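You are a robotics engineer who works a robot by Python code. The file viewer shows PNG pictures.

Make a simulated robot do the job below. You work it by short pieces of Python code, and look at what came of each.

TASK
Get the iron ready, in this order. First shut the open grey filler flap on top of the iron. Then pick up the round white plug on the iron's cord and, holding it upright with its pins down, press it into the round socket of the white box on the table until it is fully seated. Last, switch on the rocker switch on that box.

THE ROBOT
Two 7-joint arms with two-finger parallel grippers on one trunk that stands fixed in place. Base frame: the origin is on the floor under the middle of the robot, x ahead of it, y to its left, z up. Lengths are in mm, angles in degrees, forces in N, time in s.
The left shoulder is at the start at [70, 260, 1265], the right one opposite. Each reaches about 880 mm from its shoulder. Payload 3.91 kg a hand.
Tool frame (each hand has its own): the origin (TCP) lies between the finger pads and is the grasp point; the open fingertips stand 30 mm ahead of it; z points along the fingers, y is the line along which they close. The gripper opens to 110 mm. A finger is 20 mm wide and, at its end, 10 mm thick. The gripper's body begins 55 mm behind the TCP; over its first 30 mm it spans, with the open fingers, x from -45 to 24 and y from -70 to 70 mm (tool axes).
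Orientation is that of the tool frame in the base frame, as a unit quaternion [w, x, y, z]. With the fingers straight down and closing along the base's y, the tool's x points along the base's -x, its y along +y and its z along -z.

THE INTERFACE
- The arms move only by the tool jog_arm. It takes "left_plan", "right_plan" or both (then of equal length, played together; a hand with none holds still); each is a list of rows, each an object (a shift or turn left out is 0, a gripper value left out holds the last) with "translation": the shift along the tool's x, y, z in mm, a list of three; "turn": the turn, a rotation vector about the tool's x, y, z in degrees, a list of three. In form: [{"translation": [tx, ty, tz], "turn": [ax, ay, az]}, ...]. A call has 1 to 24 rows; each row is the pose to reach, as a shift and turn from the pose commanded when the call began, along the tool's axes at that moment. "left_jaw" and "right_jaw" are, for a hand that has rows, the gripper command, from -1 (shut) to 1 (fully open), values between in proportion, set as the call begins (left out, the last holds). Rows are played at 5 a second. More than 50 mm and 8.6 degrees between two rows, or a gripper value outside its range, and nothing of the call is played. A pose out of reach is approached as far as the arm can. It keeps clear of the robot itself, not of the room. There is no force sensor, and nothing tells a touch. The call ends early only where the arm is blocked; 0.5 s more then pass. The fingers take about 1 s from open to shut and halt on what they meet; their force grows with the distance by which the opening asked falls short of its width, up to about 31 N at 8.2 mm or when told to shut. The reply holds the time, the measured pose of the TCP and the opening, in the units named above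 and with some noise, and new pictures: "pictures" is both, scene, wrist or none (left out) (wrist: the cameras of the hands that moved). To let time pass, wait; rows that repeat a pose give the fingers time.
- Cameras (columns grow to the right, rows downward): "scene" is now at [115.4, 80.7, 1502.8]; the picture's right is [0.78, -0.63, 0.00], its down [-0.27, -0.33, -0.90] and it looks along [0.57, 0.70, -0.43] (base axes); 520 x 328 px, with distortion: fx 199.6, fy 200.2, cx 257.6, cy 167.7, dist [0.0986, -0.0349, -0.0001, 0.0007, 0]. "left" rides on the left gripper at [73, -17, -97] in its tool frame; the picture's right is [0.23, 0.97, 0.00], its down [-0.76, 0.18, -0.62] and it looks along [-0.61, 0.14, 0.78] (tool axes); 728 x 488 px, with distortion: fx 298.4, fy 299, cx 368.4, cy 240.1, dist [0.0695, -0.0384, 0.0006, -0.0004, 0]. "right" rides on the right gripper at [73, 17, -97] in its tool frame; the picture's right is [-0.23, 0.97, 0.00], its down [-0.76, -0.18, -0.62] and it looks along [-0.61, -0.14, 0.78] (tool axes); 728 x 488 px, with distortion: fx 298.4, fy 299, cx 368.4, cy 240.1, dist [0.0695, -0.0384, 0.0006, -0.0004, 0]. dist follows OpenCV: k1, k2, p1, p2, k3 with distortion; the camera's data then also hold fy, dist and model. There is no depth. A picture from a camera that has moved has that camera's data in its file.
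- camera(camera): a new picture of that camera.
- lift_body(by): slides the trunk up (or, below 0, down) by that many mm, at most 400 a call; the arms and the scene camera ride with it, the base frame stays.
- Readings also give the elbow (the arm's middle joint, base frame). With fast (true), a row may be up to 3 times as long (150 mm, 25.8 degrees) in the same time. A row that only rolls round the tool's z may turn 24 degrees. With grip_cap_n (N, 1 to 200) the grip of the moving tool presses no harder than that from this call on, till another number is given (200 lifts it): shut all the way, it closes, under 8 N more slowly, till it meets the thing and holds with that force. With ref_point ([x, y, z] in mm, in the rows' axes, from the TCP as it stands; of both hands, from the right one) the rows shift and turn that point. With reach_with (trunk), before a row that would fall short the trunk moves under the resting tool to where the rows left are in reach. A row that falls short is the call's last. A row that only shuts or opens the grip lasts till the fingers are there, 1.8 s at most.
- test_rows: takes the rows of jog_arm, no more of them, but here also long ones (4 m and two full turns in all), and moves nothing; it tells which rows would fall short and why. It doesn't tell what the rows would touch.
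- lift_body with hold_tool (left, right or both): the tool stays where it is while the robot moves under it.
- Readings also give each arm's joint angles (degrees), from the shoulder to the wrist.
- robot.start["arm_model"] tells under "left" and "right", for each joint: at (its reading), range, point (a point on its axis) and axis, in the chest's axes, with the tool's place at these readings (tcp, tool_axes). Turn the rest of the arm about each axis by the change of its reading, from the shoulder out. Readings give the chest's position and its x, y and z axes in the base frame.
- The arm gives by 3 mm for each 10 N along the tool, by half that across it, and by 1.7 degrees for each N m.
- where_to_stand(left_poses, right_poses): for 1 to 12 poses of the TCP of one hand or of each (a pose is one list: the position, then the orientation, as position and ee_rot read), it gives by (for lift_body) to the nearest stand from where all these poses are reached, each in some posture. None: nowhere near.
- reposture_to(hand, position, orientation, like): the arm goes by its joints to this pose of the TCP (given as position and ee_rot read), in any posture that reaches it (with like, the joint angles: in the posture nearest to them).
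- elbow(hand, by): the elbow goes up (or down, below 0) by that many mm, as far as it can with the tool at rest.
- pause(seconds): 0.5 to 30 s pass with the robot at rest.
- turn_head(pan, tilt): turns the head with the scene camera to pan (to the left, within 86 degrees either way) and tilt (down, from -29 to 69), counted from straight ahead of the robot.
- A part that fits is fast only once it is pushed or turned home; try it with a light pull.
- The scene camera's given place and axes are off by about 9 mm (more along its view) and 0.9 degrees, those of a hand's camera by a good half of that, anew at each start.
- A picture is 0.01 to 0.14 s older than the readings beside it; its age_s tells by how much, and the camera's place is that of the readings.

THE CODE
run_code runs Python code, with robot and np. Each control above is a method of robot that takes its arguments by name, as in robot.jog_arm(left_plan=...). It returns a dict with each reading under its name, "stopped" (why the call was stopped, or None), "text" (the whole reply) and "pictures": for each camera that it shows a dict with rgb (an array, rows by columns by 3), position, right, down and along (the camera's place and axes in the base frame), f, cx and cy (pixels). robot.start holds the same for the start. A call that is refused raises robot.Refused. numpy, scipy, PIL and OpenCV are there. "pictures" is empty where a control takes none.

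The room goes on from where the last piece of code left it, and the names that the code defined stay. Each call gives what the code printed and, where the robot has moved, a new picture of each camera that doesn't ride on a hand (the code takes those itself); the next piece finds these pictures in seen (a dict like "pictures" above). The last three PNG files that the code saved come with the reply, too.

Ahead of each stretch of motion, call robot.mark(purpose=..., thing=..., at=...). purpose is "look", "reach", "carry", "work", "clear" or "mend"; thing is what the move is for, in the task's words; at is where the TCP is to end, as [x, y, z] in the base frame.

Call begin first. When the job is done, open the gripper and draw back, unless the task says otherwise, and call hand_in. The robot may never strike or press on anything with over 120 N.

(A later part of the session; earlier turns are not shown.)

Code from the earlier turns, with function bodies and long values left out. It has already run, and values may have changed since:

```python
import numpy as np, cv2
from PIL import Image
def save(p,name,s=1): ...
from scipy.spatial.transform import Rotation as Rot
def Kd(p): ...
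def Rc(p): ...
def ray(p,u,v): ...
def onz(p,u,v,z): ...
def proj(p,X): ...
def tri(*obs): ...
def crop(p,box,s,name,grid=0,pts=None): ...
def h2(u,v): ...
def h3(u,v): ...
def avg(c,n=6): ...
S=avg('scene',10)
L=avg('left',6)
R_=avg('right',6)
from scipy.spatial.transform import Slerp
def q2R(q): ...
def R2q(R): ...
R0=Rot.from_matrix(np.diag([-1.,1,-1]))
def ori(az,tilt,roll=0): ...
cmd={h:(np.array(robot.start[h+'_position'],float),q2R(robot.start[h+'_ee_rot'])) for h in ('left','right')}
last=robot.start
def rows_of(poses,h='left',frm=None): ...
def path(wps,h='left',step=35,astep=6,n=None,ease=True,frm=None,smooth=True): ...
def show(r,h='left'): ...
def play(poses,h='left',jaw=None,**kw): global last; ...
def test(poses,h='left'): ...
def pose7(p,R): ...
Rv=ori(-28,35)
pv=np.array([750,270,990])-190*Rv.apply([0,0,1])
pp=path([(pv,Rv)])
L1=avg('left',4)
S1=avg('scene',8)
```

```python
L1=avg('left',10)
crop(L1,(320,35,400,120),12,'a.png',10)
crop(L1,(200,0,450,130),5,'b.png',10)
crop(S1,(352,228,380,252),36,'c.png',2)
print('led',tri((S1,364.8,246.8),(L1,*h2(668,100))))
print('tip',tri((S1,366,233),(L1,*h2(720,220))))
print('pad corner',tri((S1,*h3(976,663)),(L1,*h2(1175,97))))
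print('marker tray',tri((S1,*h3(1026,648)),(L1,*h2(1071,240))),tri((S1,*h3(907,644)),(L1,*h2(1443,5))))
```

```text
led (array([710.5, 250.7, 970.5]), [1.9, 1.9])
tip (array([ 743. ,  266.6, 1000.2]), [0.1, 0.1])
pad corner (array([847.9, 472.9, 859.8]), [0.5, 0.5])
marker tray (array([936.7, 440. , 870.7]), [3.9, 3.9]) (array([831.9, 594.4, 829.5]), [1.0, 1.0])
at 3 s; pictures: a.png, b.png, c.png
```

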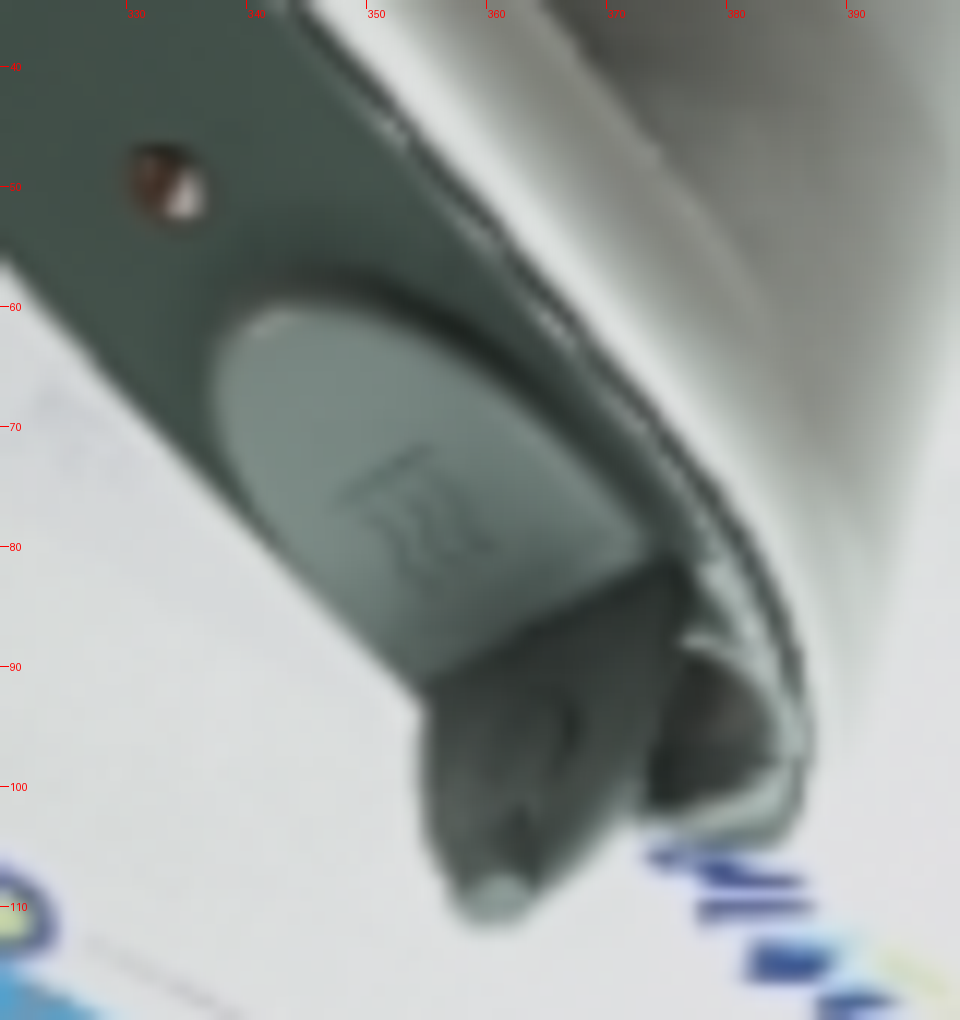

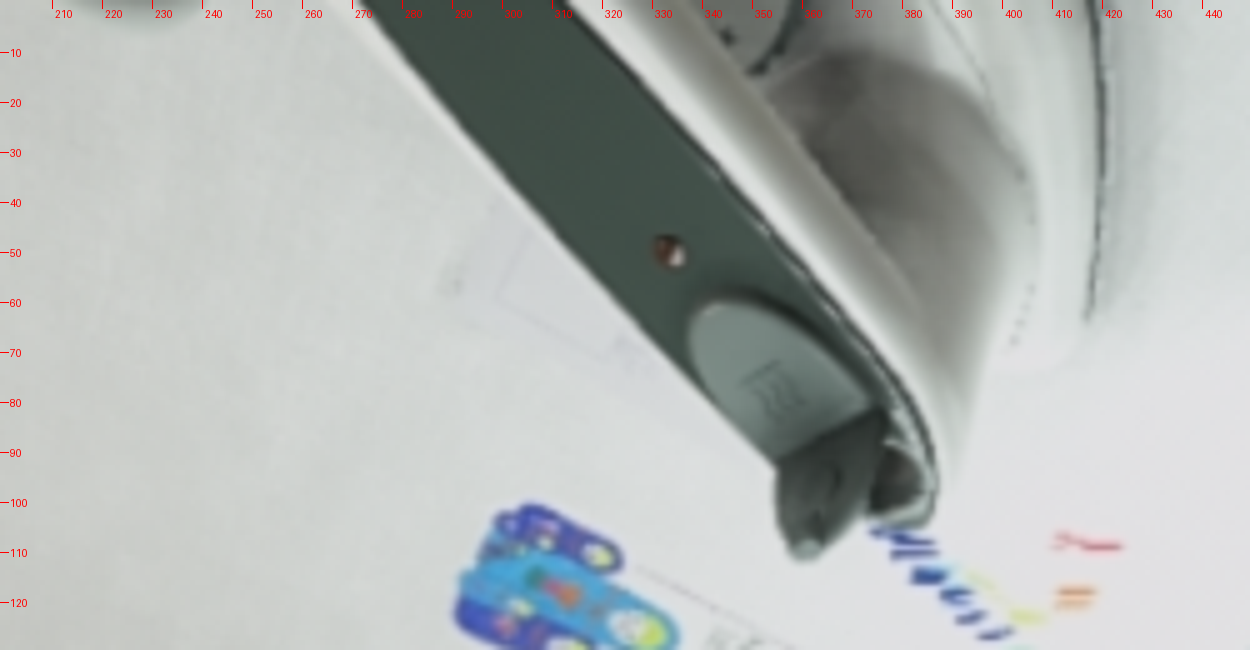

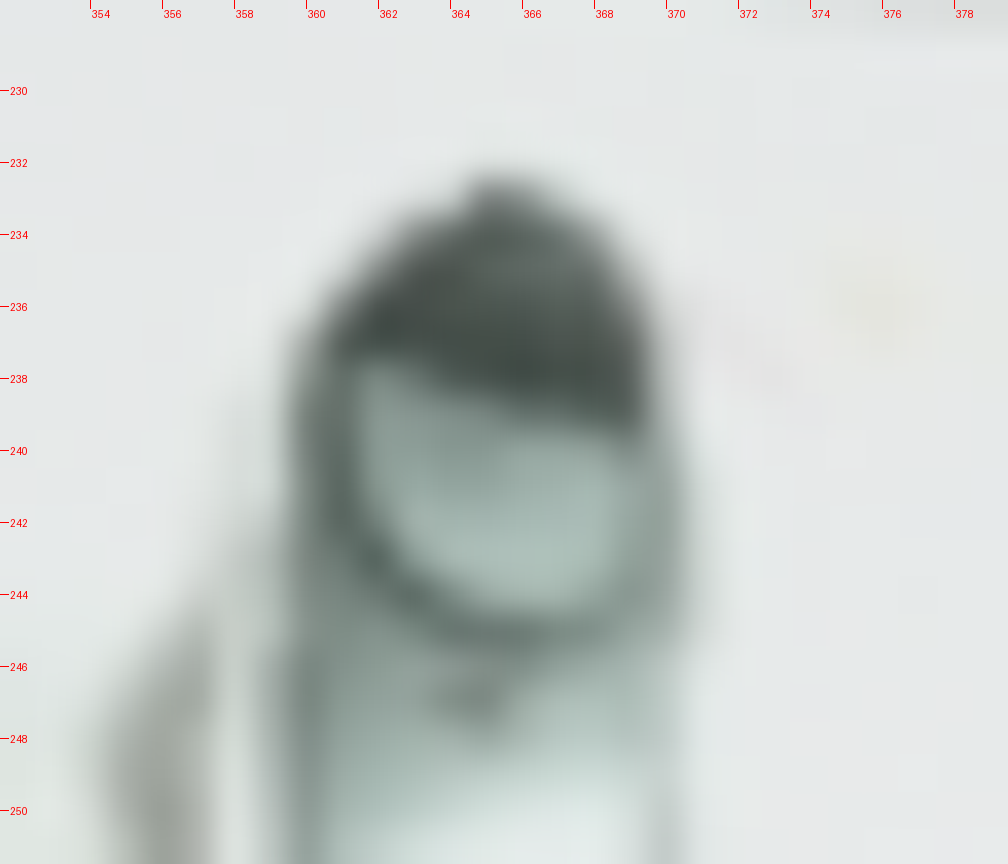

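```python
CAMP=np.array([73,-17,-97.])
Rm=q2R(last['left_ee_rot']); CAMR=Rm.inv().as_matrix()@Rc(L1); print(CAMR.T, Rm.inv().apply(L1['position']-np.array(last['left_position'])))
def fakecam(p,R):
    M=R.as_matrix()@CAMR
    d={k:L1[k] for k in ('f','fy','cx','cy','dist')}
    d.update(position=np.array(p)+R.apply(CAMP),right=M[:,0],down=M[:,1],along=M[:,2]); return d
pts=[[743,266.6,1000],[738,264,975],[760,275,968],[710,250,970]]
for az,t,tip in [(25,25,(722,256,1045)),(15,28,(712,268,1045)),(10,30,(708,275,1048)),(20,30,(715,262,1042))]:
    R=ori(az,t);p=np.array(tip)-30*R.apply([0,0,1])
    print(az,t,proj(fakecam(p,R),pts).round().tolist()); test(path([(p,R)]))
for t in (20,30,40):
    R=ori(25,t);p=np.array([765,276,965])-30*R.apply([0,0,1]); test(path([(p,R)]))
```

```text
[[ 0.2271269   0.97385819  0.00368855]
 [-0.76116647  0.1798822  -0.62311155]
 [-0.60748579  0.13871779  0.78212428]] [ 74.23558961 -15.6354904  -96.60573831]
25 25 [[370.0, 160.0], [375.0, 123.0], [369.0, 143.0], [387.0, 72.0]]
left hand would fall short: row 6, 7, 8, 9, 10 (row 6: joint 1, 2 at its end (1 is at the shoulder); short by 11.0 mm and 5.0 degrees; another posture of the arm reaches the last pose; with reach_with the robot looks for a place from which the rows are in reach)
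15 28 [[353.0, 158.0], [358.0, 121.0], [360.0, 140.0], [357.0, 70.0]]
left hand would fall short: row 6, 7, 8, 9 (row 6: joint 1, 2 at its end (1 is at the shoulder); short by 6.0 mm and 2.0 degrees; another posture of the arm reaches the last pose; with reach_with the robot looks for a place from which the rows are in reach)
10 30 [[346.0, 153.0], [350.0, 116.0], [356.0, 134.0], [343.0, 65.0]]
left hand would fall short: row 6, 7, 8 (row 6: joint 1, 2 at its end (1 is at the shoulder); short by 6.0 mm and 2.0 degrees; another posture of the arm reaches the last pose; with reach_with the robot looks for a place from which the rows are in reach)
20 30 [[360.0, 159.0], [365.0, 121.0], [364.0, 138.0], [371.0, 70.0]]
left hand would fall short: row 7, 8, 9, 10 (row 7: joint 1, 2 at its end (1 is at the shoulder); short by 15.0 mm and 6.0 degrees; another posture of the arm reaches the last pose; with reach_with the robot looks for a place from which the rows are in reach)
left hand would fall short: row 5, 6, 7, 8, 9, 10, 11 (row 5: joint 1, 2 at its end (1 is at the shoulder); short by 6.0 mm and 2.0 degrees; another posture of the arm reaches the last pose; with reach_with the robot looks for a place from which the rows are in reach)
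left hand would fall short: row 5, 6, 7, 8, 9, 10 (row 5: joint 1, 2 at its end (1 is at the shoulder); short by 9.0 mm and 2.0 degrees; another posture of the arm reaches the last pose; with reach_with the robot looks for a place from which the rows are in reach)
left hand would fall short: row 5, 6, 7, 8, 9, 10 (row 5: joint 1, 2 at its end (1 is at the shoulder); short by 4.0 mm and 1.0 degrees; another posture of the arm reaches the last pose; with reach_with the robot looks for a place from which the rows are in reach)
at 3 s; pictures: scene
```

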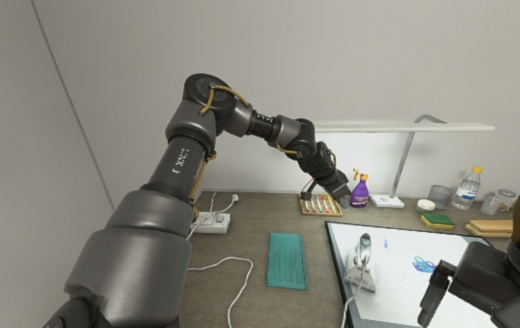

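```python
from scipy.optimize import least_squares
AM=robot.start['arm_model']
def fk(q,h='left',chest=(0.3,2.2,1265.3),full=False):
    m=AM[h]; R=np.eye(3); t=np.zeros(3); pts=[]
    for i in range(7):
        a=np.array(m['axis'][i]);a=a/np.linalg.norm(a);c=np.array(m['point'][i])
        pts.append(R@c+t)
        Ri=Rot.from_rotvec(a*np.radians(q[i]-m['at'][i])).as_matrix()
        t=R@(c-Ri@c)+t; R=R@Ri
    p=R@np.array(m['tcp'])+t+chest; Rt=Rot.from_matrix(R@np.array(m['tool_axes']).T)
    if full: return p,Rt,np.array(pts)+chest
    return p,Rt
print(fk(last['left_joint angles'])[0],last['left_position'])
def ik(p,R,q0,dz=0,h='left',w=0.01):
    lo,hi=np.array(AM[h]['range']).T
    ch=np.array([0.3,2.2,1265.3+dz]); q0=np.clip(q0,lo+.01,hi-.01)
    def f(q):
        a,b=fk(q,h,ch); return np.r_[a-p,(b*R.inv()).as_rotvec(degrees=True)*3,w*(q-q0)]
    s=least_squares(f,q0,bounds=(lo,hi)); return s.x,np.linalg.norm(s.fun[:6])
q=np.array(last['left_joint angles'])
for dz in (0,-100,-150,-200,-250):
    R=ori(25,25);p=np.array([765,276,965])-30*R.apply([0,0,1])
    s,e=ik(p,R,q,dz); print(dz,'flap',s.round(),round(e,1),fk(s,chest=np.array([0,2,1265+dz]),full=True)[2][3].round())
    R=ori(50,0);p=np.array([397,824,950])
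    s,e=ik(p,R,q,dz); print(dz,'socket',s.round(),round(e,1))
    for t in (45,60):
        R=ori(50,t);p=np.array([597,880,895])
        s,e=ik(p,R,q,dz); print(dz,'plug',t,s.round(),round(e,1))
print(onz(S1,234.5,197,890))
crop(S1,(222,188,246,208),40,'c.png',2)
```

```text
[ 653.3667016   322.61337086 1148.00086365] [653.4, 321.3, 1147.2]
0 flap [-66. 147.  40.  90. -28.  -5. 168.] 102.9 [ 379.  451. 1377.]
0 socket [-66. 120. -14.  51. -10.  48. 162.] 10.3
0 plug 45 [-66. 120.   0.  64.  -5.  -6. 160.] 113.7
0 plug 60 [-66. 119.   0.  67.  -2. -16. 158.] 116.9
-100 flap [-66. 147.  56.  85. -46.  -4. 164.] 73.1 [ 380.  446. 1284.]
-100 socket [-58. 122.  -7.  42. -41.  59. 138.] 0.0
-100 plug 45 [-66. 124.  -1.  55.  -7.   1. 163.] 53.0
-100 plug 60 [-66. 122.   0.  60.  -4. -14. 161.] 51.6
-150 flap [-66. 147.  64.  82. -55.  -3. 161.] 67.2 [ 379.  444. 1238.]
-150 socket [-52. 125. -15.  42. -41.  64. 138.] 0.0
-150 plug 45 [-66. 127.  -2.  49.  -9.   7. 165.] 29.1
-150 plug 60 [-66. 124.   0.  55.  -6. -11. 162.] 23.1
-200 flap [-66. 147.  73.  79. -64.  -4. 158.] 66.5 [ 378.  443. 1193.]
-200 socket [-48. 128. -23.  40. -38.  71. 140.] 0.0
-200 plug 45 [-66. 130.  -5.  41.  -9.  17. 168.] 11.2
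-200 plug 60 [-66. 124.  10.  48. -13.  -6. 155.] 0.0
-250 flap [-66. 147.  82.  76. -71.  -6. 154.] 70.2 [ 377.  442. 1147.]
-250 socket [-45. 131. -30.  38. -32.  79. 143.] 0.0
-250 plug 45 [-66. 132.  -9.  32.  -8.  28. 171.] 0.3
-250 plug 60 [-61. 118.  28.  48. -25.  -8. 137.] 0.0
[597.03089813 873.08014482 890.        ]
at 3 s; pictures: c.png
```

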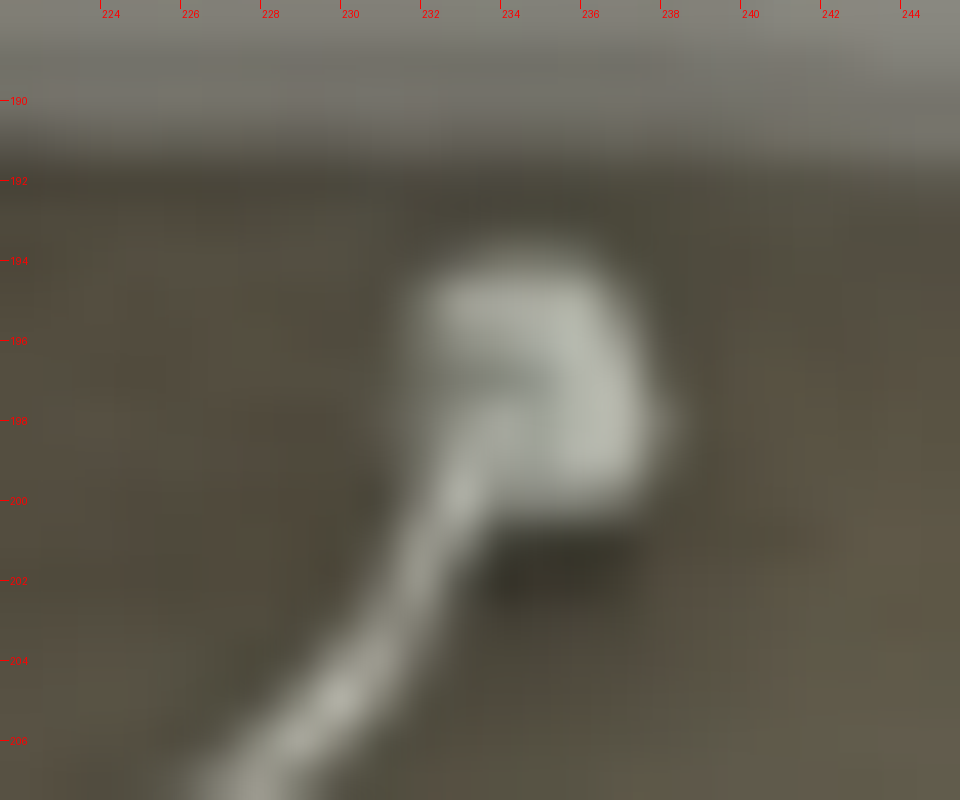

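```python
q2=q.copy(); q2[6]-=180
for dz in (-200,-250,-300):
  for az in (-20,0,15,25):
    out=[]
    for t in (30,40,50,60):
        R=ori(az,t,-180);p=np.array([765,276,965])-30*R.apply([0,0,1])
        s,e=ik(p,R,q2,dz,w=0.003); out.append((t,round(e,1),s.round().astype(int).tolist() if e<1 else None))
    print(dz,az,out)
print('table edge',onz(R_,*h2(1000,2),868).round(),onz(R_,*h2(610,578),868).round(),onz(L,*h2(207,2),868).round(),onz(L,*h2(2,255),868).round())
print('left edge',onz(L,*h2(1293,2),868).round(),onz(L,*h2(1318,503),868).round())
```

```text
-200 -20 [(30, np.float64(22.1), None), (40, np.float64(0.0), [-63, 147, 61, 75, -45, 8, -60]), (50, np.float64(0.0), [-55, 147, 41, 87, -20, 1, -50]), (60, np.float64(0.0), [-58, 142, 41, 93, -11, -11, -54])]
-200 0 [(30, np.float64(33.7), None), (40, np.float64(14.3), None), (50, np.float64(0.0), [-65, 147, 65, 87, -50, -19, -38]), (60, np.float64(0.0), [-61, 147, 52, 95, -36, -30, -34])]
-200 15 [(30, np.float64(48.9), None), (40, np.float64(36.0), None), (50, np.float64(27.2), None), (60, np.float64(23.1), None)]
-200 25 [(30, np.float64(61.0), None), (40, np.float64(52.5), None), (50, np.float64(47.7), None), (60, np.float64(46.8), None)]
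-250 -20 [(30, np.float64(26.9), None), (40, np.float64(0.2), [-66, 147, 78, 69, -60, 6, -69]), (50, np.float64(0.0), [-51, 147, 43, 85, -25, 5, -50]), (60, np.float64(0.0), [-53, 142, 42, 92, -15, -7, -52])]
-250 0 [(30, np.float64(37.5), None), (40, np.float64(16.3), None), (50, np.float64(0.0), [-64, 147, 73, 84, -58, -17, -41]), (60, np.float64(0.0), [-57, 147, 55, 94, -41, -25, -33])]
-250 15 [(30, np.float64(52.1), None), (40, np.float64(37.1), None), (50, np.float64(25.8), None), (60, np.float64(18.6), None)]
-250 25 [(30, np.float64(63.9), None), (40, np.float64(53.4), None), (50, np.float64(46.2), None), (60, np.float64(42.6), None)]
-300 -20 [(30, np.float64(35.8), None), (40, np.float64(8.6), None), (50, np.float64(0.0), [-49, 147, 48, 81, -32, 10, -52]), (60, np.float64(0.0), [-48, 143, 43, 89, -19, -2, -50])]
-300 0 [(30, np.float64(45.5), None), (40, np.float64(23.0), None), (50, np.float64(2.6), None), (60, np.float64(0.0), [-54, 147, 60, 91, -46, -21, -34])]
-300 15 [(30, np.float64(59.4), None), (40, np.float64(42.7), None), (50, np.float64(28.9), None), (60, np.float64(18.7), None)]
-300 25 [(30, np.float64(70.9), None), (40, np.float64(58.5), None), (50, np.float64(48.9), None), (60, np.float64(42.4), None)]
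table edge [353. 180. 868.] [ 777. -228.  868.] [352. 182. 868.] [545. -12. 868.]
left edge [208. 799. 868.] [ 527. 1115.  868.]
at 3 s; pictures: none, as the robot has not moved
```

```python
def onplane(p,u,v,c,n):
    o,r=ray(p,u,v); return o+r*np.dot(np.array(c)-o,n)/np.dot(r,n)
for hd in (23,26):
    a=np.array([np.cos(np.radians(hd)),np.sin(np.radians(hd)),0]); n=np.array([-a[1],a[0],0]); c=np.array([738,264,975.])
    print('heading',hd)
    for nm,uv in dict(h0=(292,0),led=(333.3,50),btn_rear=(342,61),icon=(354,78),btn_front=(364,85.5),hinge=(366,87.5),tip=(360.5,109.5),holec=(378,95.5),nose=(383,103.5)).items():
        X=onplane(L1,*uv,c,n); print(' ',nm,X.round(1),'s',round(float((X-c)@a),1))
print(onz(L1,355,92,978),onz(L1,376,81.5,978))
print(onz(L1,271,0,975),onz(L1,336,74,975))
# second branch
for dz in (0,-100,-250):
  for az,t,ro in ((25,20,0),(25,25,0),(25,30,0),(25,25,-180),(0,25,0),(-20,25,0)):
    R=ori(az,t,ro);p=np.array([765,276,965])-30*R.apply([0,0,1])
    best=min([ik(p,R,np.array([j1,j2,j3,60,j5,20,j7]),dz,w=0.003) for j1,j2,j3,j5,j7 in [(100,20,-90,0,60),(100,20,-90,0,-100),(110,10,-120,-30,150),(60,10,-20,-30,20)]],key=lambda x:x[1])
    print(dz,az,t,ro,best[0].round(),round(best[1],1))
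```

```text
heading 23
  h0 [670.2 235.2 965.6] s -73.7
  led [708.4 251.4 970.5] s -32.2
  btn_rear [717.8 255.4 972. ] s -21.9
  icon [732.2 261.5 976. ] s -6.3
  btn_front [743.9 266.5 973.3] s 6.4
  hinge [746.4 267.6 973.2] s 9.2
  tip [744.3 266.7 998.7] s 6.9
  holec [761.8 274.1 968.8] s 25.9
  nose [769.5 277.4 971.5] s 34.3
heading 26
  h0 [673.1 232.3 960.6] s -72.2
  led [710.  250.3 968.4] s -31.2
  btn_rear [719.  254.7 970.6] s -21.1
  icon [732.5 261.3 975.6] s -6.1
  btn_front [743.5 266.7 973.7] s 6.1
  hinge [745.9 267.8 973.8] s 8.8
  tip [743.9 266.9 999.1] s 6.6
  holec [760.1 274.8 970.4] s 24.6
  nose [767.2 278.3 973.7] s 32.5
[745.08590882 258.0976265  978.        ] [737.10984832 280.34173198 978.        ]
[661.6613848  225.94423854 975.        ] [726.42105856 246.76496609 975.        ]
0 25 20 0 [  99.    8. -137.   45.  -53.   18.  163.] 0.0
0 25 25 0 [ 100.   10. -134.   54.  -52.    8.  166.] 0.0
0 25 30 0 [ 101.   12. -134.   60.  -51.   -0.  170.] 0.0
0 25 25 -180 [ 104.    7. -147.   57.  -43.   14.   -5.] 0.0
0 0 25 0 [ 103.   17. -137.   62.  -39.   11.  145.] 0.0
0 -20 25 0 [ 103.   20. -141.   61.  -29.   19.  127.] 0.0
-100 25 20 0 [ 109.    7. -139.   47.  -58.   26.  161.] 0.0
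-100 25 25 0 [ 111.   10. -135.   56.  -58.   15.  165.] 0.0
-100 25 30 0 [ 111.   12. -134.   63.  -57.    7.  169.] 0.0
-100 25 25 -180 [ 102.   13. -108.   47.  -74.   -2.  -31.] 0.0
-100 0 25 0 [ 113.   17. -137.   64.  -45.   17.  145.] 0.0
-100 -20 25 0 [ 114.   20. -141.   63.  -35.   25.  127.] 0.0
-250 25 20 0 [ 117.   -1. -147.   27.  -71.   46.  146.] 5.5
-250 25 25 0 [ 122.    3. -146.   44.  -62.   38.  159.] 0.0
-250 25 30 0 [ 123.    7. -138.   52.  -64.   24.  161.] 0.0
-250 25 25 -180 [ 116.    1. -130.   27.  -78.   28.  -40.] 0.0
-250 0 25 0 [ 125.   11. -143.   54.  -51.   36.  141.] 0.0
-250 -20 25 0 [ 126.   14. -147.   55.  -39.   44.  127.] 0.0
at 3 s; pictures: none, as the robot has not moved
```

```python
qq=q.copy()
for dz in (-50,-100,-150,-200,-250):
    qq,e=ik(*cmd['left'],qq,dz,w=0.003); print(dz,qq.round(),round(e,1))
a_i=np.array([np.cos(np.radians(25)),np.sin(np.radians(25)),0]); n_i=np.array([-a_i[1],a_i[0],0])
Rf=ori(-8,52,180)
hinge=np.array([746,267.7,974.])
def tcp_for_edge(e,R): return np.array(e)-R.apply([-10,0,30])
e1=hinge-35*a_i+np.array([0,0,55]); p1=tcp_for_edge(e1,Rf); print(p1)
pts=[[744,267,999],hinge,hinge+25*a_i,[710,250,970]]
print(proj(fakecam(p1,Rf),pts).round())
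wps=[(pv*.6+p1*.4+[0,0,12],ori(-22,41,60)),(pv*.3+p1*.7+[0,0,12],ori(-15,47,120)),(p1,Rf)]
pp=path(wps,astep=8); print(len(pp))
for p,R in pp:
    qq,e=ik(p,R,qq,-250,w=0.003); print(p.round(),qq.round(),round(e,1),(p+R.apply(CAMP)).round())
for e_ in (hinge-12*a_i+[0,0,18],hinge+20*a_i+[0,0,15],hinge+20*a_i+[0,0,-5]):
    qq,e=ik(tcp_for_edge(e_,Rf),Rf,qq,-250,w=0.003); print(qq.round(),round(e,1))
```

```text
-50 [-44. 142.  35.  95. -30.  16. 124.] 0.0
-100 [-39. 144.  36.  92. -33.  23. 124.] 0.0
-150 [-35. 146.  36.  88. -36.  29. 124.] 0.0
-200 [-34. 147.  41.  81. -44.  35. 120.] 0.0
-250 [-45. 147.  72.  63. -78.  28.  99.] 0.0
[ 696.96566984  255.34162268 1055.3499518 ]
[[335. 182.]
 [331. 193.]
 [317. 162.]
 [355. 246.]]
22
[ 655.  319. 1144.] [-45. 147.  72.  64. -77.  28.  96.] 0.0 [ 546.  362. 1180.]
[ 658.  315. 1141.] [-45. 147.  71.  67. -74.  26.  90.] 0.0 [ 552.  367. 1175.]
[ 660.  311. 1137.] [-44. 146.  71.  69. -72.  25.  85.] 0.0 [ 559.  371. 1171.]
[ 663.  307. 1134.] [-44. 146.  70.  71. -70.  24.  79.] 0.0 [ 566.  375. 1167.]
[ 665.  303. 1130.] [-44. 145.  69.  73. -68.  23.  73.] 0.0 [ 574.  378. 1165.]
[ 668.  300. 1127.] [-44. 145.  68.  75. -66.  22.  67.] 0.0 [ 583.  381. 1163.]
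[ 670.  296. 1123.] [-44. 145.  67.  77. -64.  21.  61.] 0.0 [ 592.  383. 1161.]
[ 672.  293. 1120.] [-44. 145.  66.  78. -62.  19.  55.] 0.0 [ 601.  384. 1162.]
[ 674.  290. 1116.] [-43. 145.  65.  80. -60.  18.  49.] 0.0 [ 609.  383. 1164.]
[ 676.  287. 1112.] [-43. 145.  63.  81. -58.  16.  43.] 0.0 [ 617.  381. 1166.]
[ 678.  285. 1109.] [-43. 145.  62.  83. -57.  15.  36.] 0.0 [ 625.  378. 1169.]
[ 680.  282. 1105.] [-42. 145.  61.  84. -55.  13.  30.] 0.0 [ 632.  374. 1171.]
[ 681.  279. 1101.] [-42. 145.  60.  86. -53.  12.  24.] 0.0 [ 639.  368. 1174.]
[ 683.  276. 1097.] [-42. 145.  58.  87. -51.  10.  17.] 0.0 [ 646.  362. 1176.]
[ 685.  274. 1092.] [-42. 146.  57.  89. -49.   8.  11.] 0.0 [ 651.  354. 1178.]
[ 687.  271. 1087.] [-42. 146.  55.  89. -48.   7.   4.] 0.0 [ 656.  344. 1180.]
[ 689.  268. 1082.] [-42. 147.  54.  90. -48.   5.  -2.] 0.0 [ 661.  333. 1182.]
[ 691.  265. 1076.] [-43. 147.  56.  91. -48.   3. -10.] 0.0 [ 664.  321. 1182.]
[ 692.  262. 1071.] [-44. 147.  56.  92. -49.   0. -17.] 0.0 [ 666.  309. 1181.]
[ 694.  260. 1065.] [-45. 147.  57.  93. -49.  -2. -24.] 0.0 [ 668.  296. 1179.]
[ 696.  257. 1059.] [-46. 147.  57.  94. -48.  -5. -32.] 0.0 [ 668.  283. 1175.]
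[ 697.  255. 1055.] [-46. 147.  57.  94. -48.  -6. -35.] 0.0 [ 668.  277. 1173.]
[-51. 147.  56.  92. -44.  -8. -38.] 0.0
[-55. 147.  58.  84. -43.  -6. -44.] 0.0
[-56. 146.  58.  86. -42.  -8. -44.] 0.0
at 3 s; pictures: none, as the robot has not moved
```

```python
for nm,uv in dict(led=(364.8,246.8),swtop=(366,255),swmid=(364,261),cord1=(362.5,268),cord2=(361,280),cord3=(355,295),heeltop=(362,268)).items():
    o,r_=ray(S1,*uv)
    print(nm,[( (o+r_*(z-o[2])/r_[2]).round().tolist(), round(float((o+r_*(z-o[2])/r_[2]-hinge)@a_i)), round(float((o+r_*(z-o[2])/r_[2]-hinge)@n_i),1)) for z in (940,970,1000)])
crop(S1,(335,220,395,310),12,'a.png',10)
```

```text
led [([747.0, 260.0, 940.0], -2, -7.3), ([714.0, 251.0, 970.0], -36, -1.8), ([680.0, 241.0, 1000.0], -71, 3.8)]
swtop [([715.0, 242.0, 940.0], -39, -10.7), ([683.0, 233.0, 970.0], -71, -5.0), ([651.0, 224.0, 1000.0], -104, 0.8)]
swmid [([686.0, 235.0, 940.0], -68, -4.8), ([656.0, 226.0, 970.0], -99, 0.6), ([626.0, 218.0, 1000.0], -130, 6.0)]
cord1 [([657.0, 225.0, 940.0], -99, -0.7), ([628.0, 218.0, 970.0], -128, 4.5), ([599.0, 210.0, 1000.0], -157, 9.7)]
cord2 [([613.0, 209.0, 940.0], -145, 3.1), ([587.0, 202.0, 970.0], -172, 8.1), ([560.0, 196.0, 1000.0], -199, 13.1)]
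cord3 [([557.0, 198.0, 940.0], -201, 17.2), ([533.0, 192.0, 970.0], -225, 21.5), ([510.0, 186.0, 1000.0], -249, 25.7)]
heeltop [([656.0, 226.0, 940.0], -99, 0.7), ([627.0, 219.0, 970.0], -129, 5.8), ([598.0, 211.0, 1000.0], -158, 11.0)]
at 3 s; pictures: a.png
```

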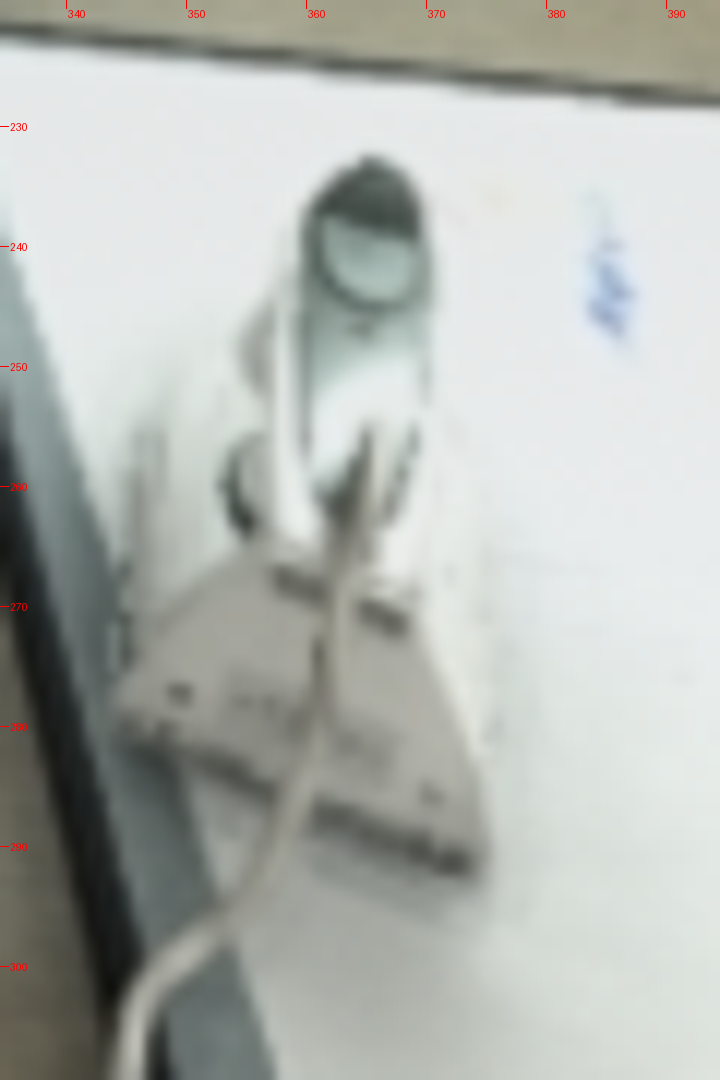

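```python
e1=hinge-55*a_i+np.array([0,0,52]); p1=tcp_for_edge(e1,Rf)
print(p1,proj(fakecam(p1,Rf),pts).round())
robot.mark(purpose='reach',thing='grey filler flap on the iron',at=[float(x) for x in p1])
r=robot.lift_body(by=-220,hold_tool='left'); last=r; print(r['text'])
wps=[(pv*.6+p1*.4+[0,0,12],ori(-22,41,60)),(pv*.3+p1*.7+[0,0,12],ori(-15,47,120)),(p1,Rf)]
pp=path(wps,astep=8); test(pp)
```

```text
[ 678.8395141   246.88925744 1052.3499518 ] [[322. 151.]
 [320. 166.]
 [306. 135.]
 [344. 219.]]
t: 6.8
left_position: [653.6, 321.3, 1148.4]
left_ee_rot: [0.294, 0.232, 0.925, -0.073]
left_grip_width: 0.0
left_joint angles: [-35.9, 146.7, 48.0, 76.3, -52.7, 35.9, 114.3]
left_elbow: [282.0, 447.4, 1300.3]
right_position: [386.1, 10.0, 1016.5]
right_ee_rot: [0.0, -0.001, 1.0, 0.001]
right_grip_width: 109.8
right_joint angles: [138.1, 0.9, -102.1, 107.7, -61.9, 42.1, -157.7]
right_elbow: [327.9, -237.2, 1321.6]
trunk travel left (down, up): [-555.0, 385.0]
chest position: [0.1, 0.3, 1045.7]
chest axes: [[1.0, 0.0, 0.0001], [0.0, 1.0, -0.0001], [-0.0001, 0.0001, 1.0]]
head pan, tilt: [50.9, 25.4]
every row is in reach
at 7 s; pictures: scene
```

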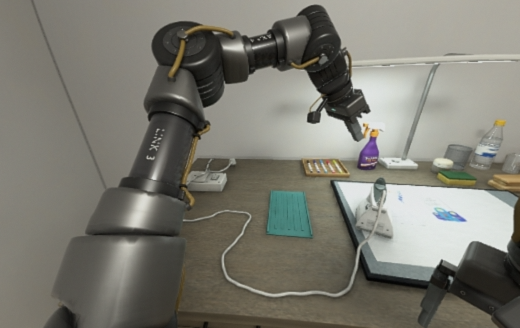

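```python
S2=avg('scene',8)
r=play(pp)
L2=avg('left',8)
save(L2,'a.png',2); crop(L2,(280,100,380,240),7,'b.png',10); crop(S2,(350,165,410,245),12,'c.png',10)
```

```text
t 11.7 stopped None pos [ 679.   247.1 1053.3] err [0.2 0.2 1. ] rot err [ 0.1 -0.1 -0.1] grip 0.0
  joints [-45.8, 146.3, 54.6, 101.3, -46.2, -10.7, -31.3] elbow [319.3, 450.0, 1258.8] chest [-0.3, 0.2, 1044.0]
at 12 s; pictures: scene, a.png, b.png, c.png
```

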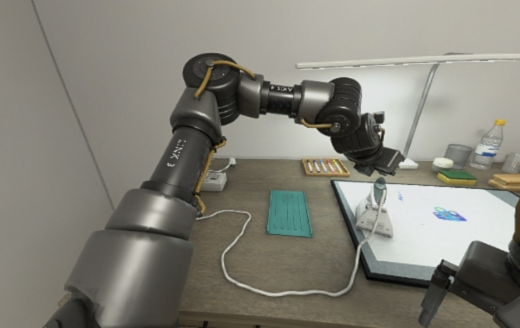

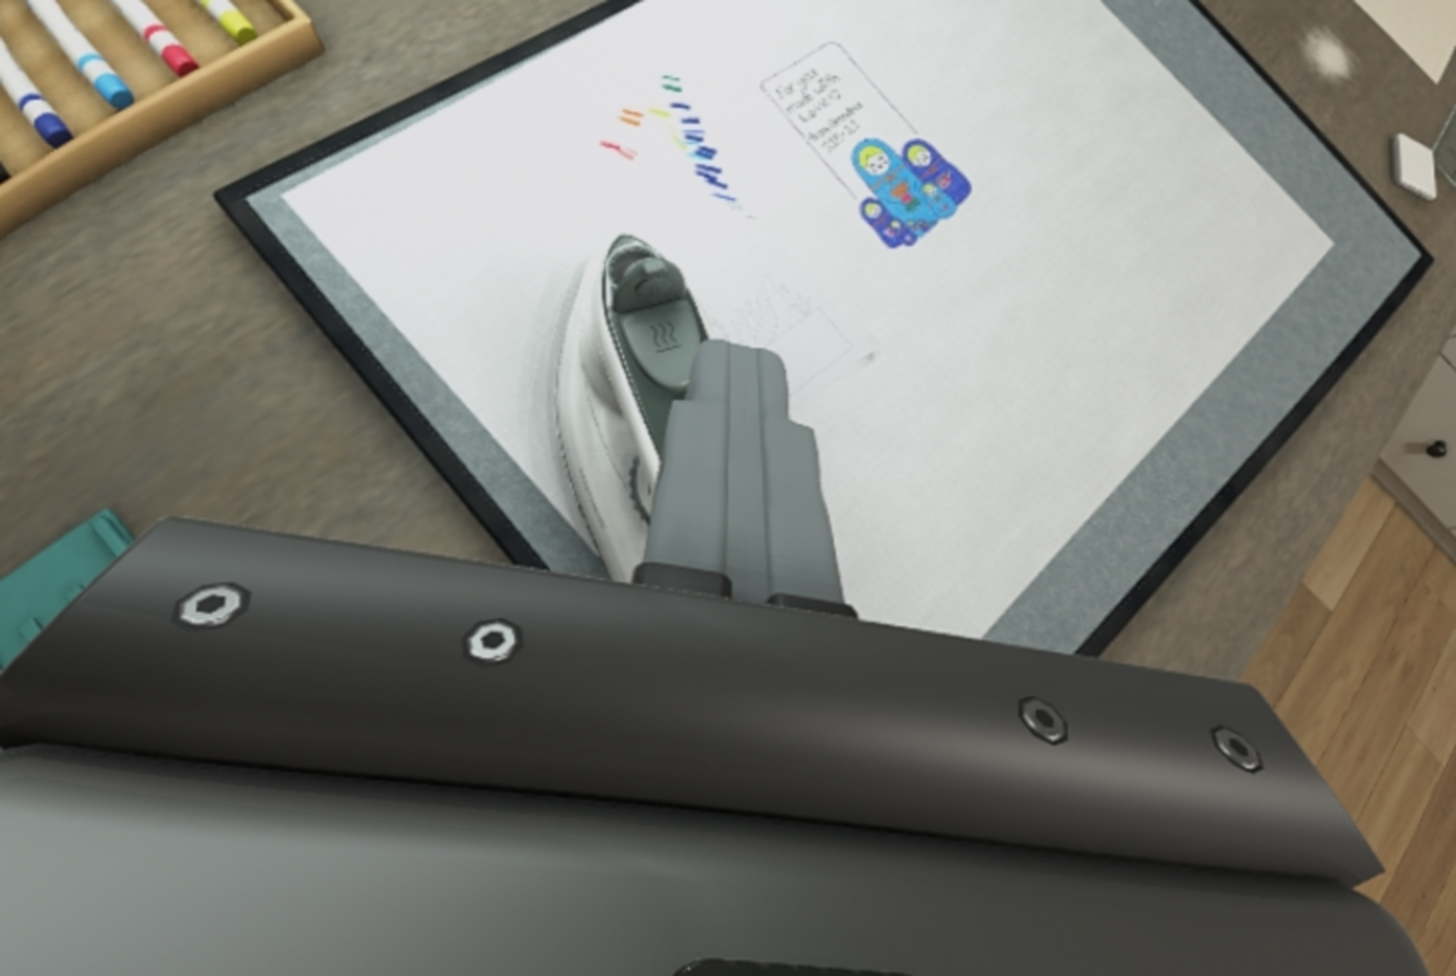

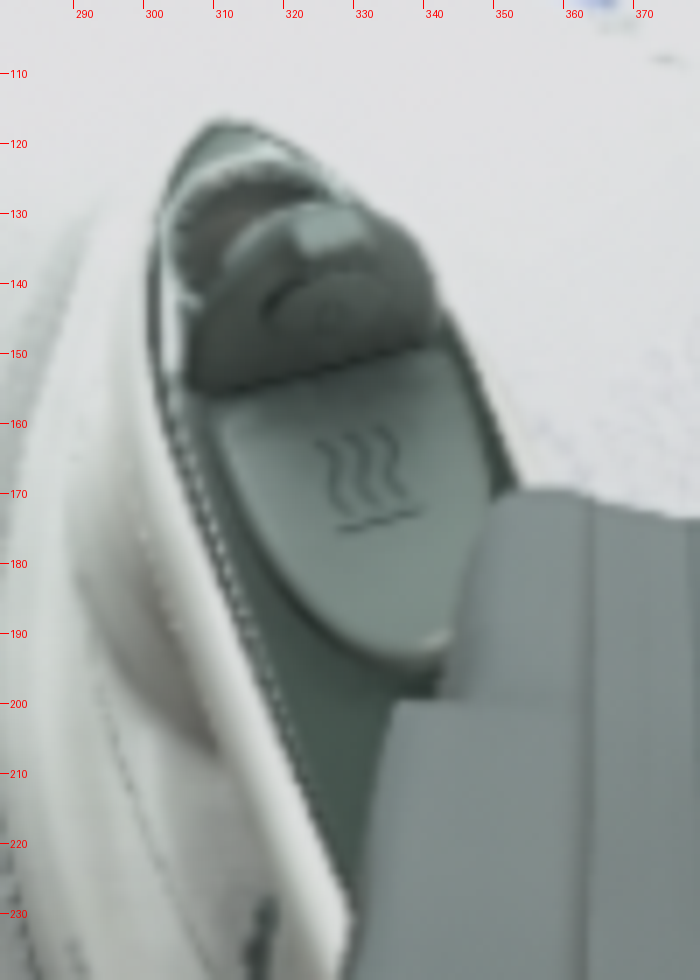

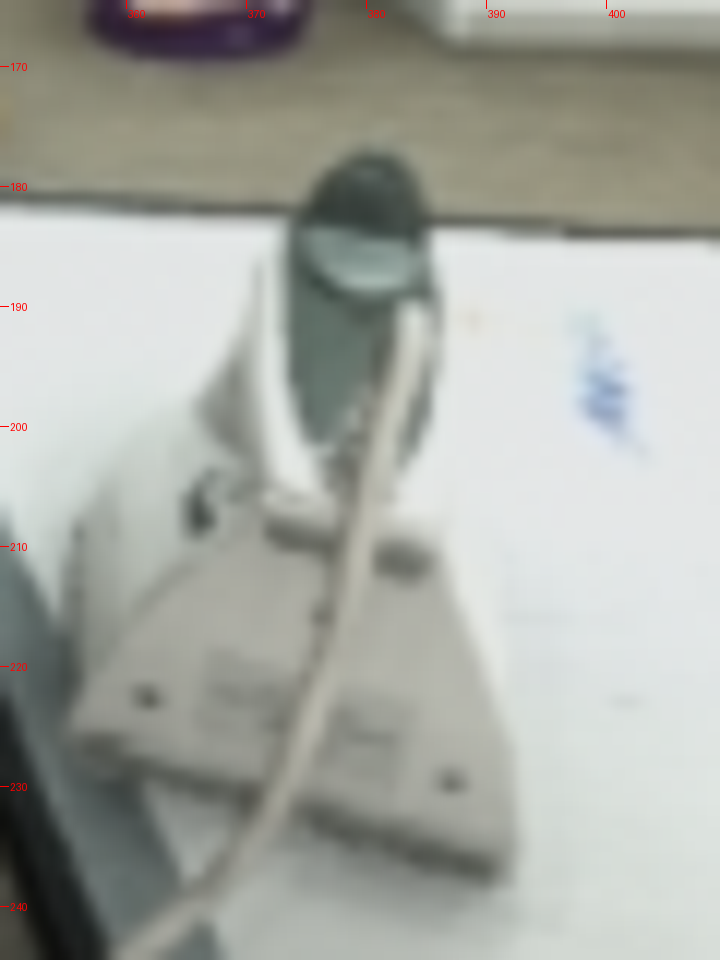

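```python
def montage(items,name,half=16,s=8,cols=6):
    from PIL import ImageDraw
    W=2*half*s; rows=(len(items)+cols-1)//cols
    M=Image.new('RGB',(cols*(W+4),rows*(W+4)),'white')
    for i,(p,u,v,*lab) in enumerate(items):
        A=np.array([[1/s,0,u-half+.5/s],[0,1/s,v-half+.5/s]])
        im=Image.fromarray(cv2.warpAffine(p['rgb'],A,(W,W),flags=cv2.INTER_CUBIC|cv2.WARP_INVERSE_MAP))
        d=ImageDraw.Draw(im); c=W/2
        d.ellipse([c-2,c-2,c+1,c+1],fill='red'); d.text((2,2),f"{lab[0] if lab else ''} {u:.1f},{v:.1f}",fill='red')
        M.paste(im,((i%cols)*(W+4),(i//cols)*(W+4)))
    M.save(name)
crop(L,(205,130,260,200),14,'a.png',5); crop(L,(460,190,520,245),14,'b.png',5)
obs={
'padFL':[(L1,587,48.3),(L2,107.3,96.8)],
'papFL':[(L1,553.3,56.3),(L2,140.3,96.8)],
'papNR':[(L1,167.8,133.3),(L2,666.3,121.8)],
'padNR':[(L1,134.8,137.3),(L2,717.3,129.3)],
'face':[(L1,328.3,125.8),(L2,438.3,79.8)],
'orange':[(L1,414.5,119.2),(L2,315.3,58.8)],
'tray':[(L1,535.3,119.8),(L2,155,8.8)],
'icon':[(L1,354,78),(L2,331,167)],
'tab':[(L1,360.5,109.3),(L2,326.5,132.3)],
}
montage([(p,u,v,k) for k,o in obs.items() for p,u,v in o],'c.png')
for k,o in obs.items(): print(k,tri(*o))
```

```text
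padFL (array([856.2, 477.1, 855.7]), [4.1, 4.1])
papFL (array([856.3, 444.7, 860.7]), [4.7, 4.7])
papNR (array([ 939. , -268.2,  829.9]), [1.1, 1.1])
padNR (array([ 929.4, -350.8,  841.8]), [3.2, 3.2])
face (array([955.4, 109.5, 834.4]), [1.7, 1.7])
orange (array([935.9, 274.5, 857.9]), [4.0, 4.0])
tray (array([965.2, 446.6, 859.7]), [5.4, 5.4])
icon (array([750. , 256.6, 961.2]), [4.4, 4.4])
tab (array([763. , 261.6, 985.4]), [4.1, 4.1])
at 12 s; pictures: a.png, b.png, c.png
```

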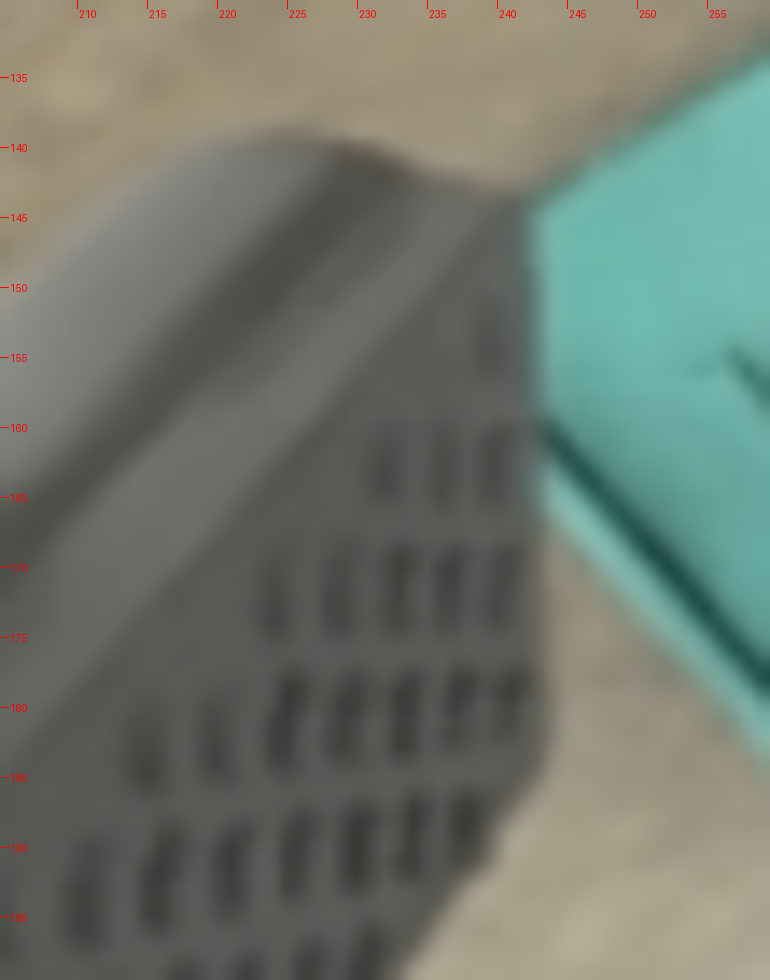

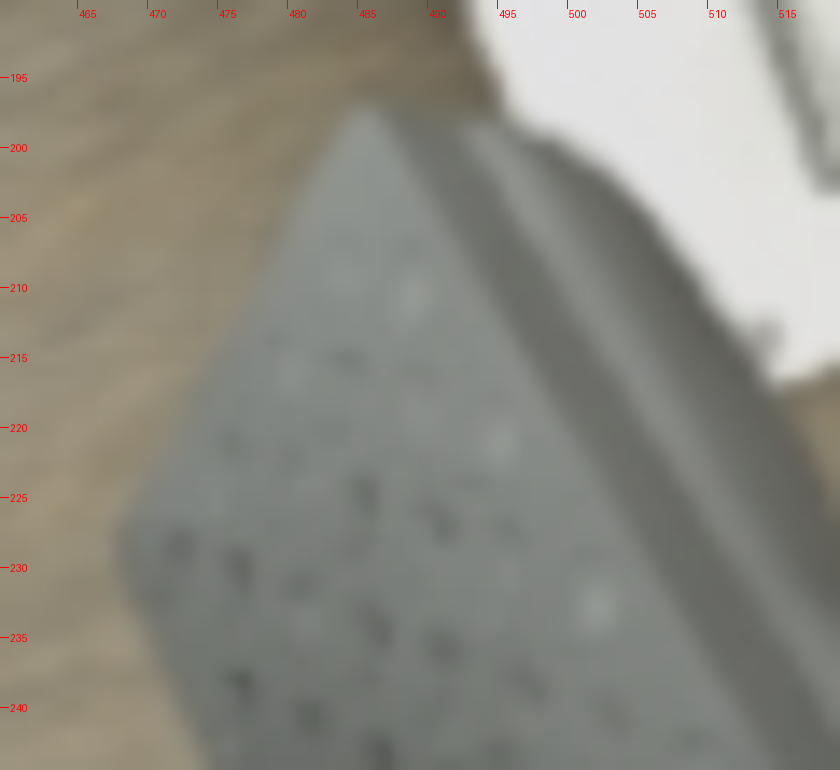

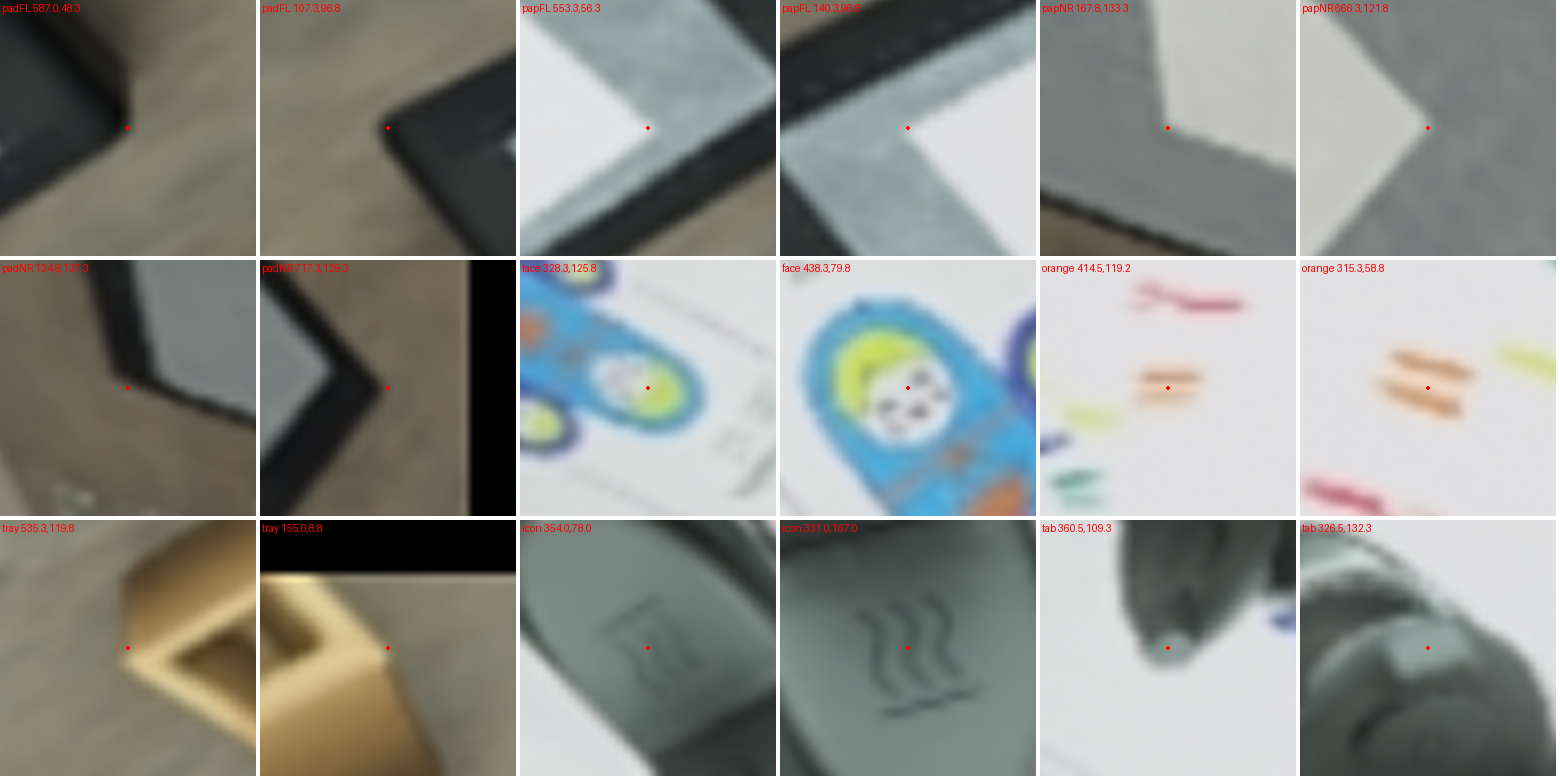

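```python
az_=np.arctan2(17,73); t_=np.radians(38.44)
rt=np.array([np.sin(az_),np.cos(az_),0]); al=np.array([-np.cos(az_)*np.sin(t_),np.sin(az_)*np.sin(t_),np.cos(t_)]); dn=np.cross(al,rt)
CAMR=np.array([rt,dn,al]).T
TC=fakecam([0,0,0],Rot.identity())
for p,nm in ((L,'left'),(L1,'left'),(L2,'left'),(TC,'left'),(S,'scene'),(S1,'scene'),(S2,'scene'),(R_,'right')): p['cam']=nm
obs={
'padFL':[(L1,587.3,48.5),(L2,106,96.8)],
'papFL':[(L1,554.5,56.3),(L2,140.0,96.8),(S,330.3,222.6)],
'papNR':[(L1,167.8,133.3),(L2,666.8,121.5),(R_,334.5,326.3)],
'padNR':[(L1,133,136),(L2,716.3,129.3),(R_,298.8,330.5)],
'face':[(L1,325,124.8),(L2,438.8,81.2)],
'orange':[(L1,414.5,119.1),(L2,315.1,58.3)],
'tray':[(L1,534.5,121.5),(L2,155,10)],
'icon':[(L1,354,78.3),(L2,331,167)],
'tab':[(L1,360.5,109.3),(L2,326.7,132.3),(S1,365.6,233),(S2,380.5,177)],
'mat1':[(L,301.8,107.3),(R_,697.3,20.8),(S,267.3,284.7),(S2,266.5,233)],
'mat2':[(R_,601.3,109.8),(S,306.7,289),(S2,311.5,236.5)],
'mat3':[(L,380.8,227.3),(S,270.3,232.7),(S2,270.5,190.5)],
'mat4':[(L,323.8,252.8),(R_,684.3,193.3),(S,301.3,234.3),(S2,303,192)],
'padNL':[(L,121.3,117.8),(R_,490.3,127.8),(S2,366,274)],
'papNL':[(L,132.8,158.3),(S2,376,260)],
}
it=[(p,u,v,k) for k,o in obs.items() for p,u,v in o if not (p is L1 or p is L2)]
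montage(it,'c.png',half=10,s=11,cols=7)
```

```text
at 12 s; pictures: c.png
```

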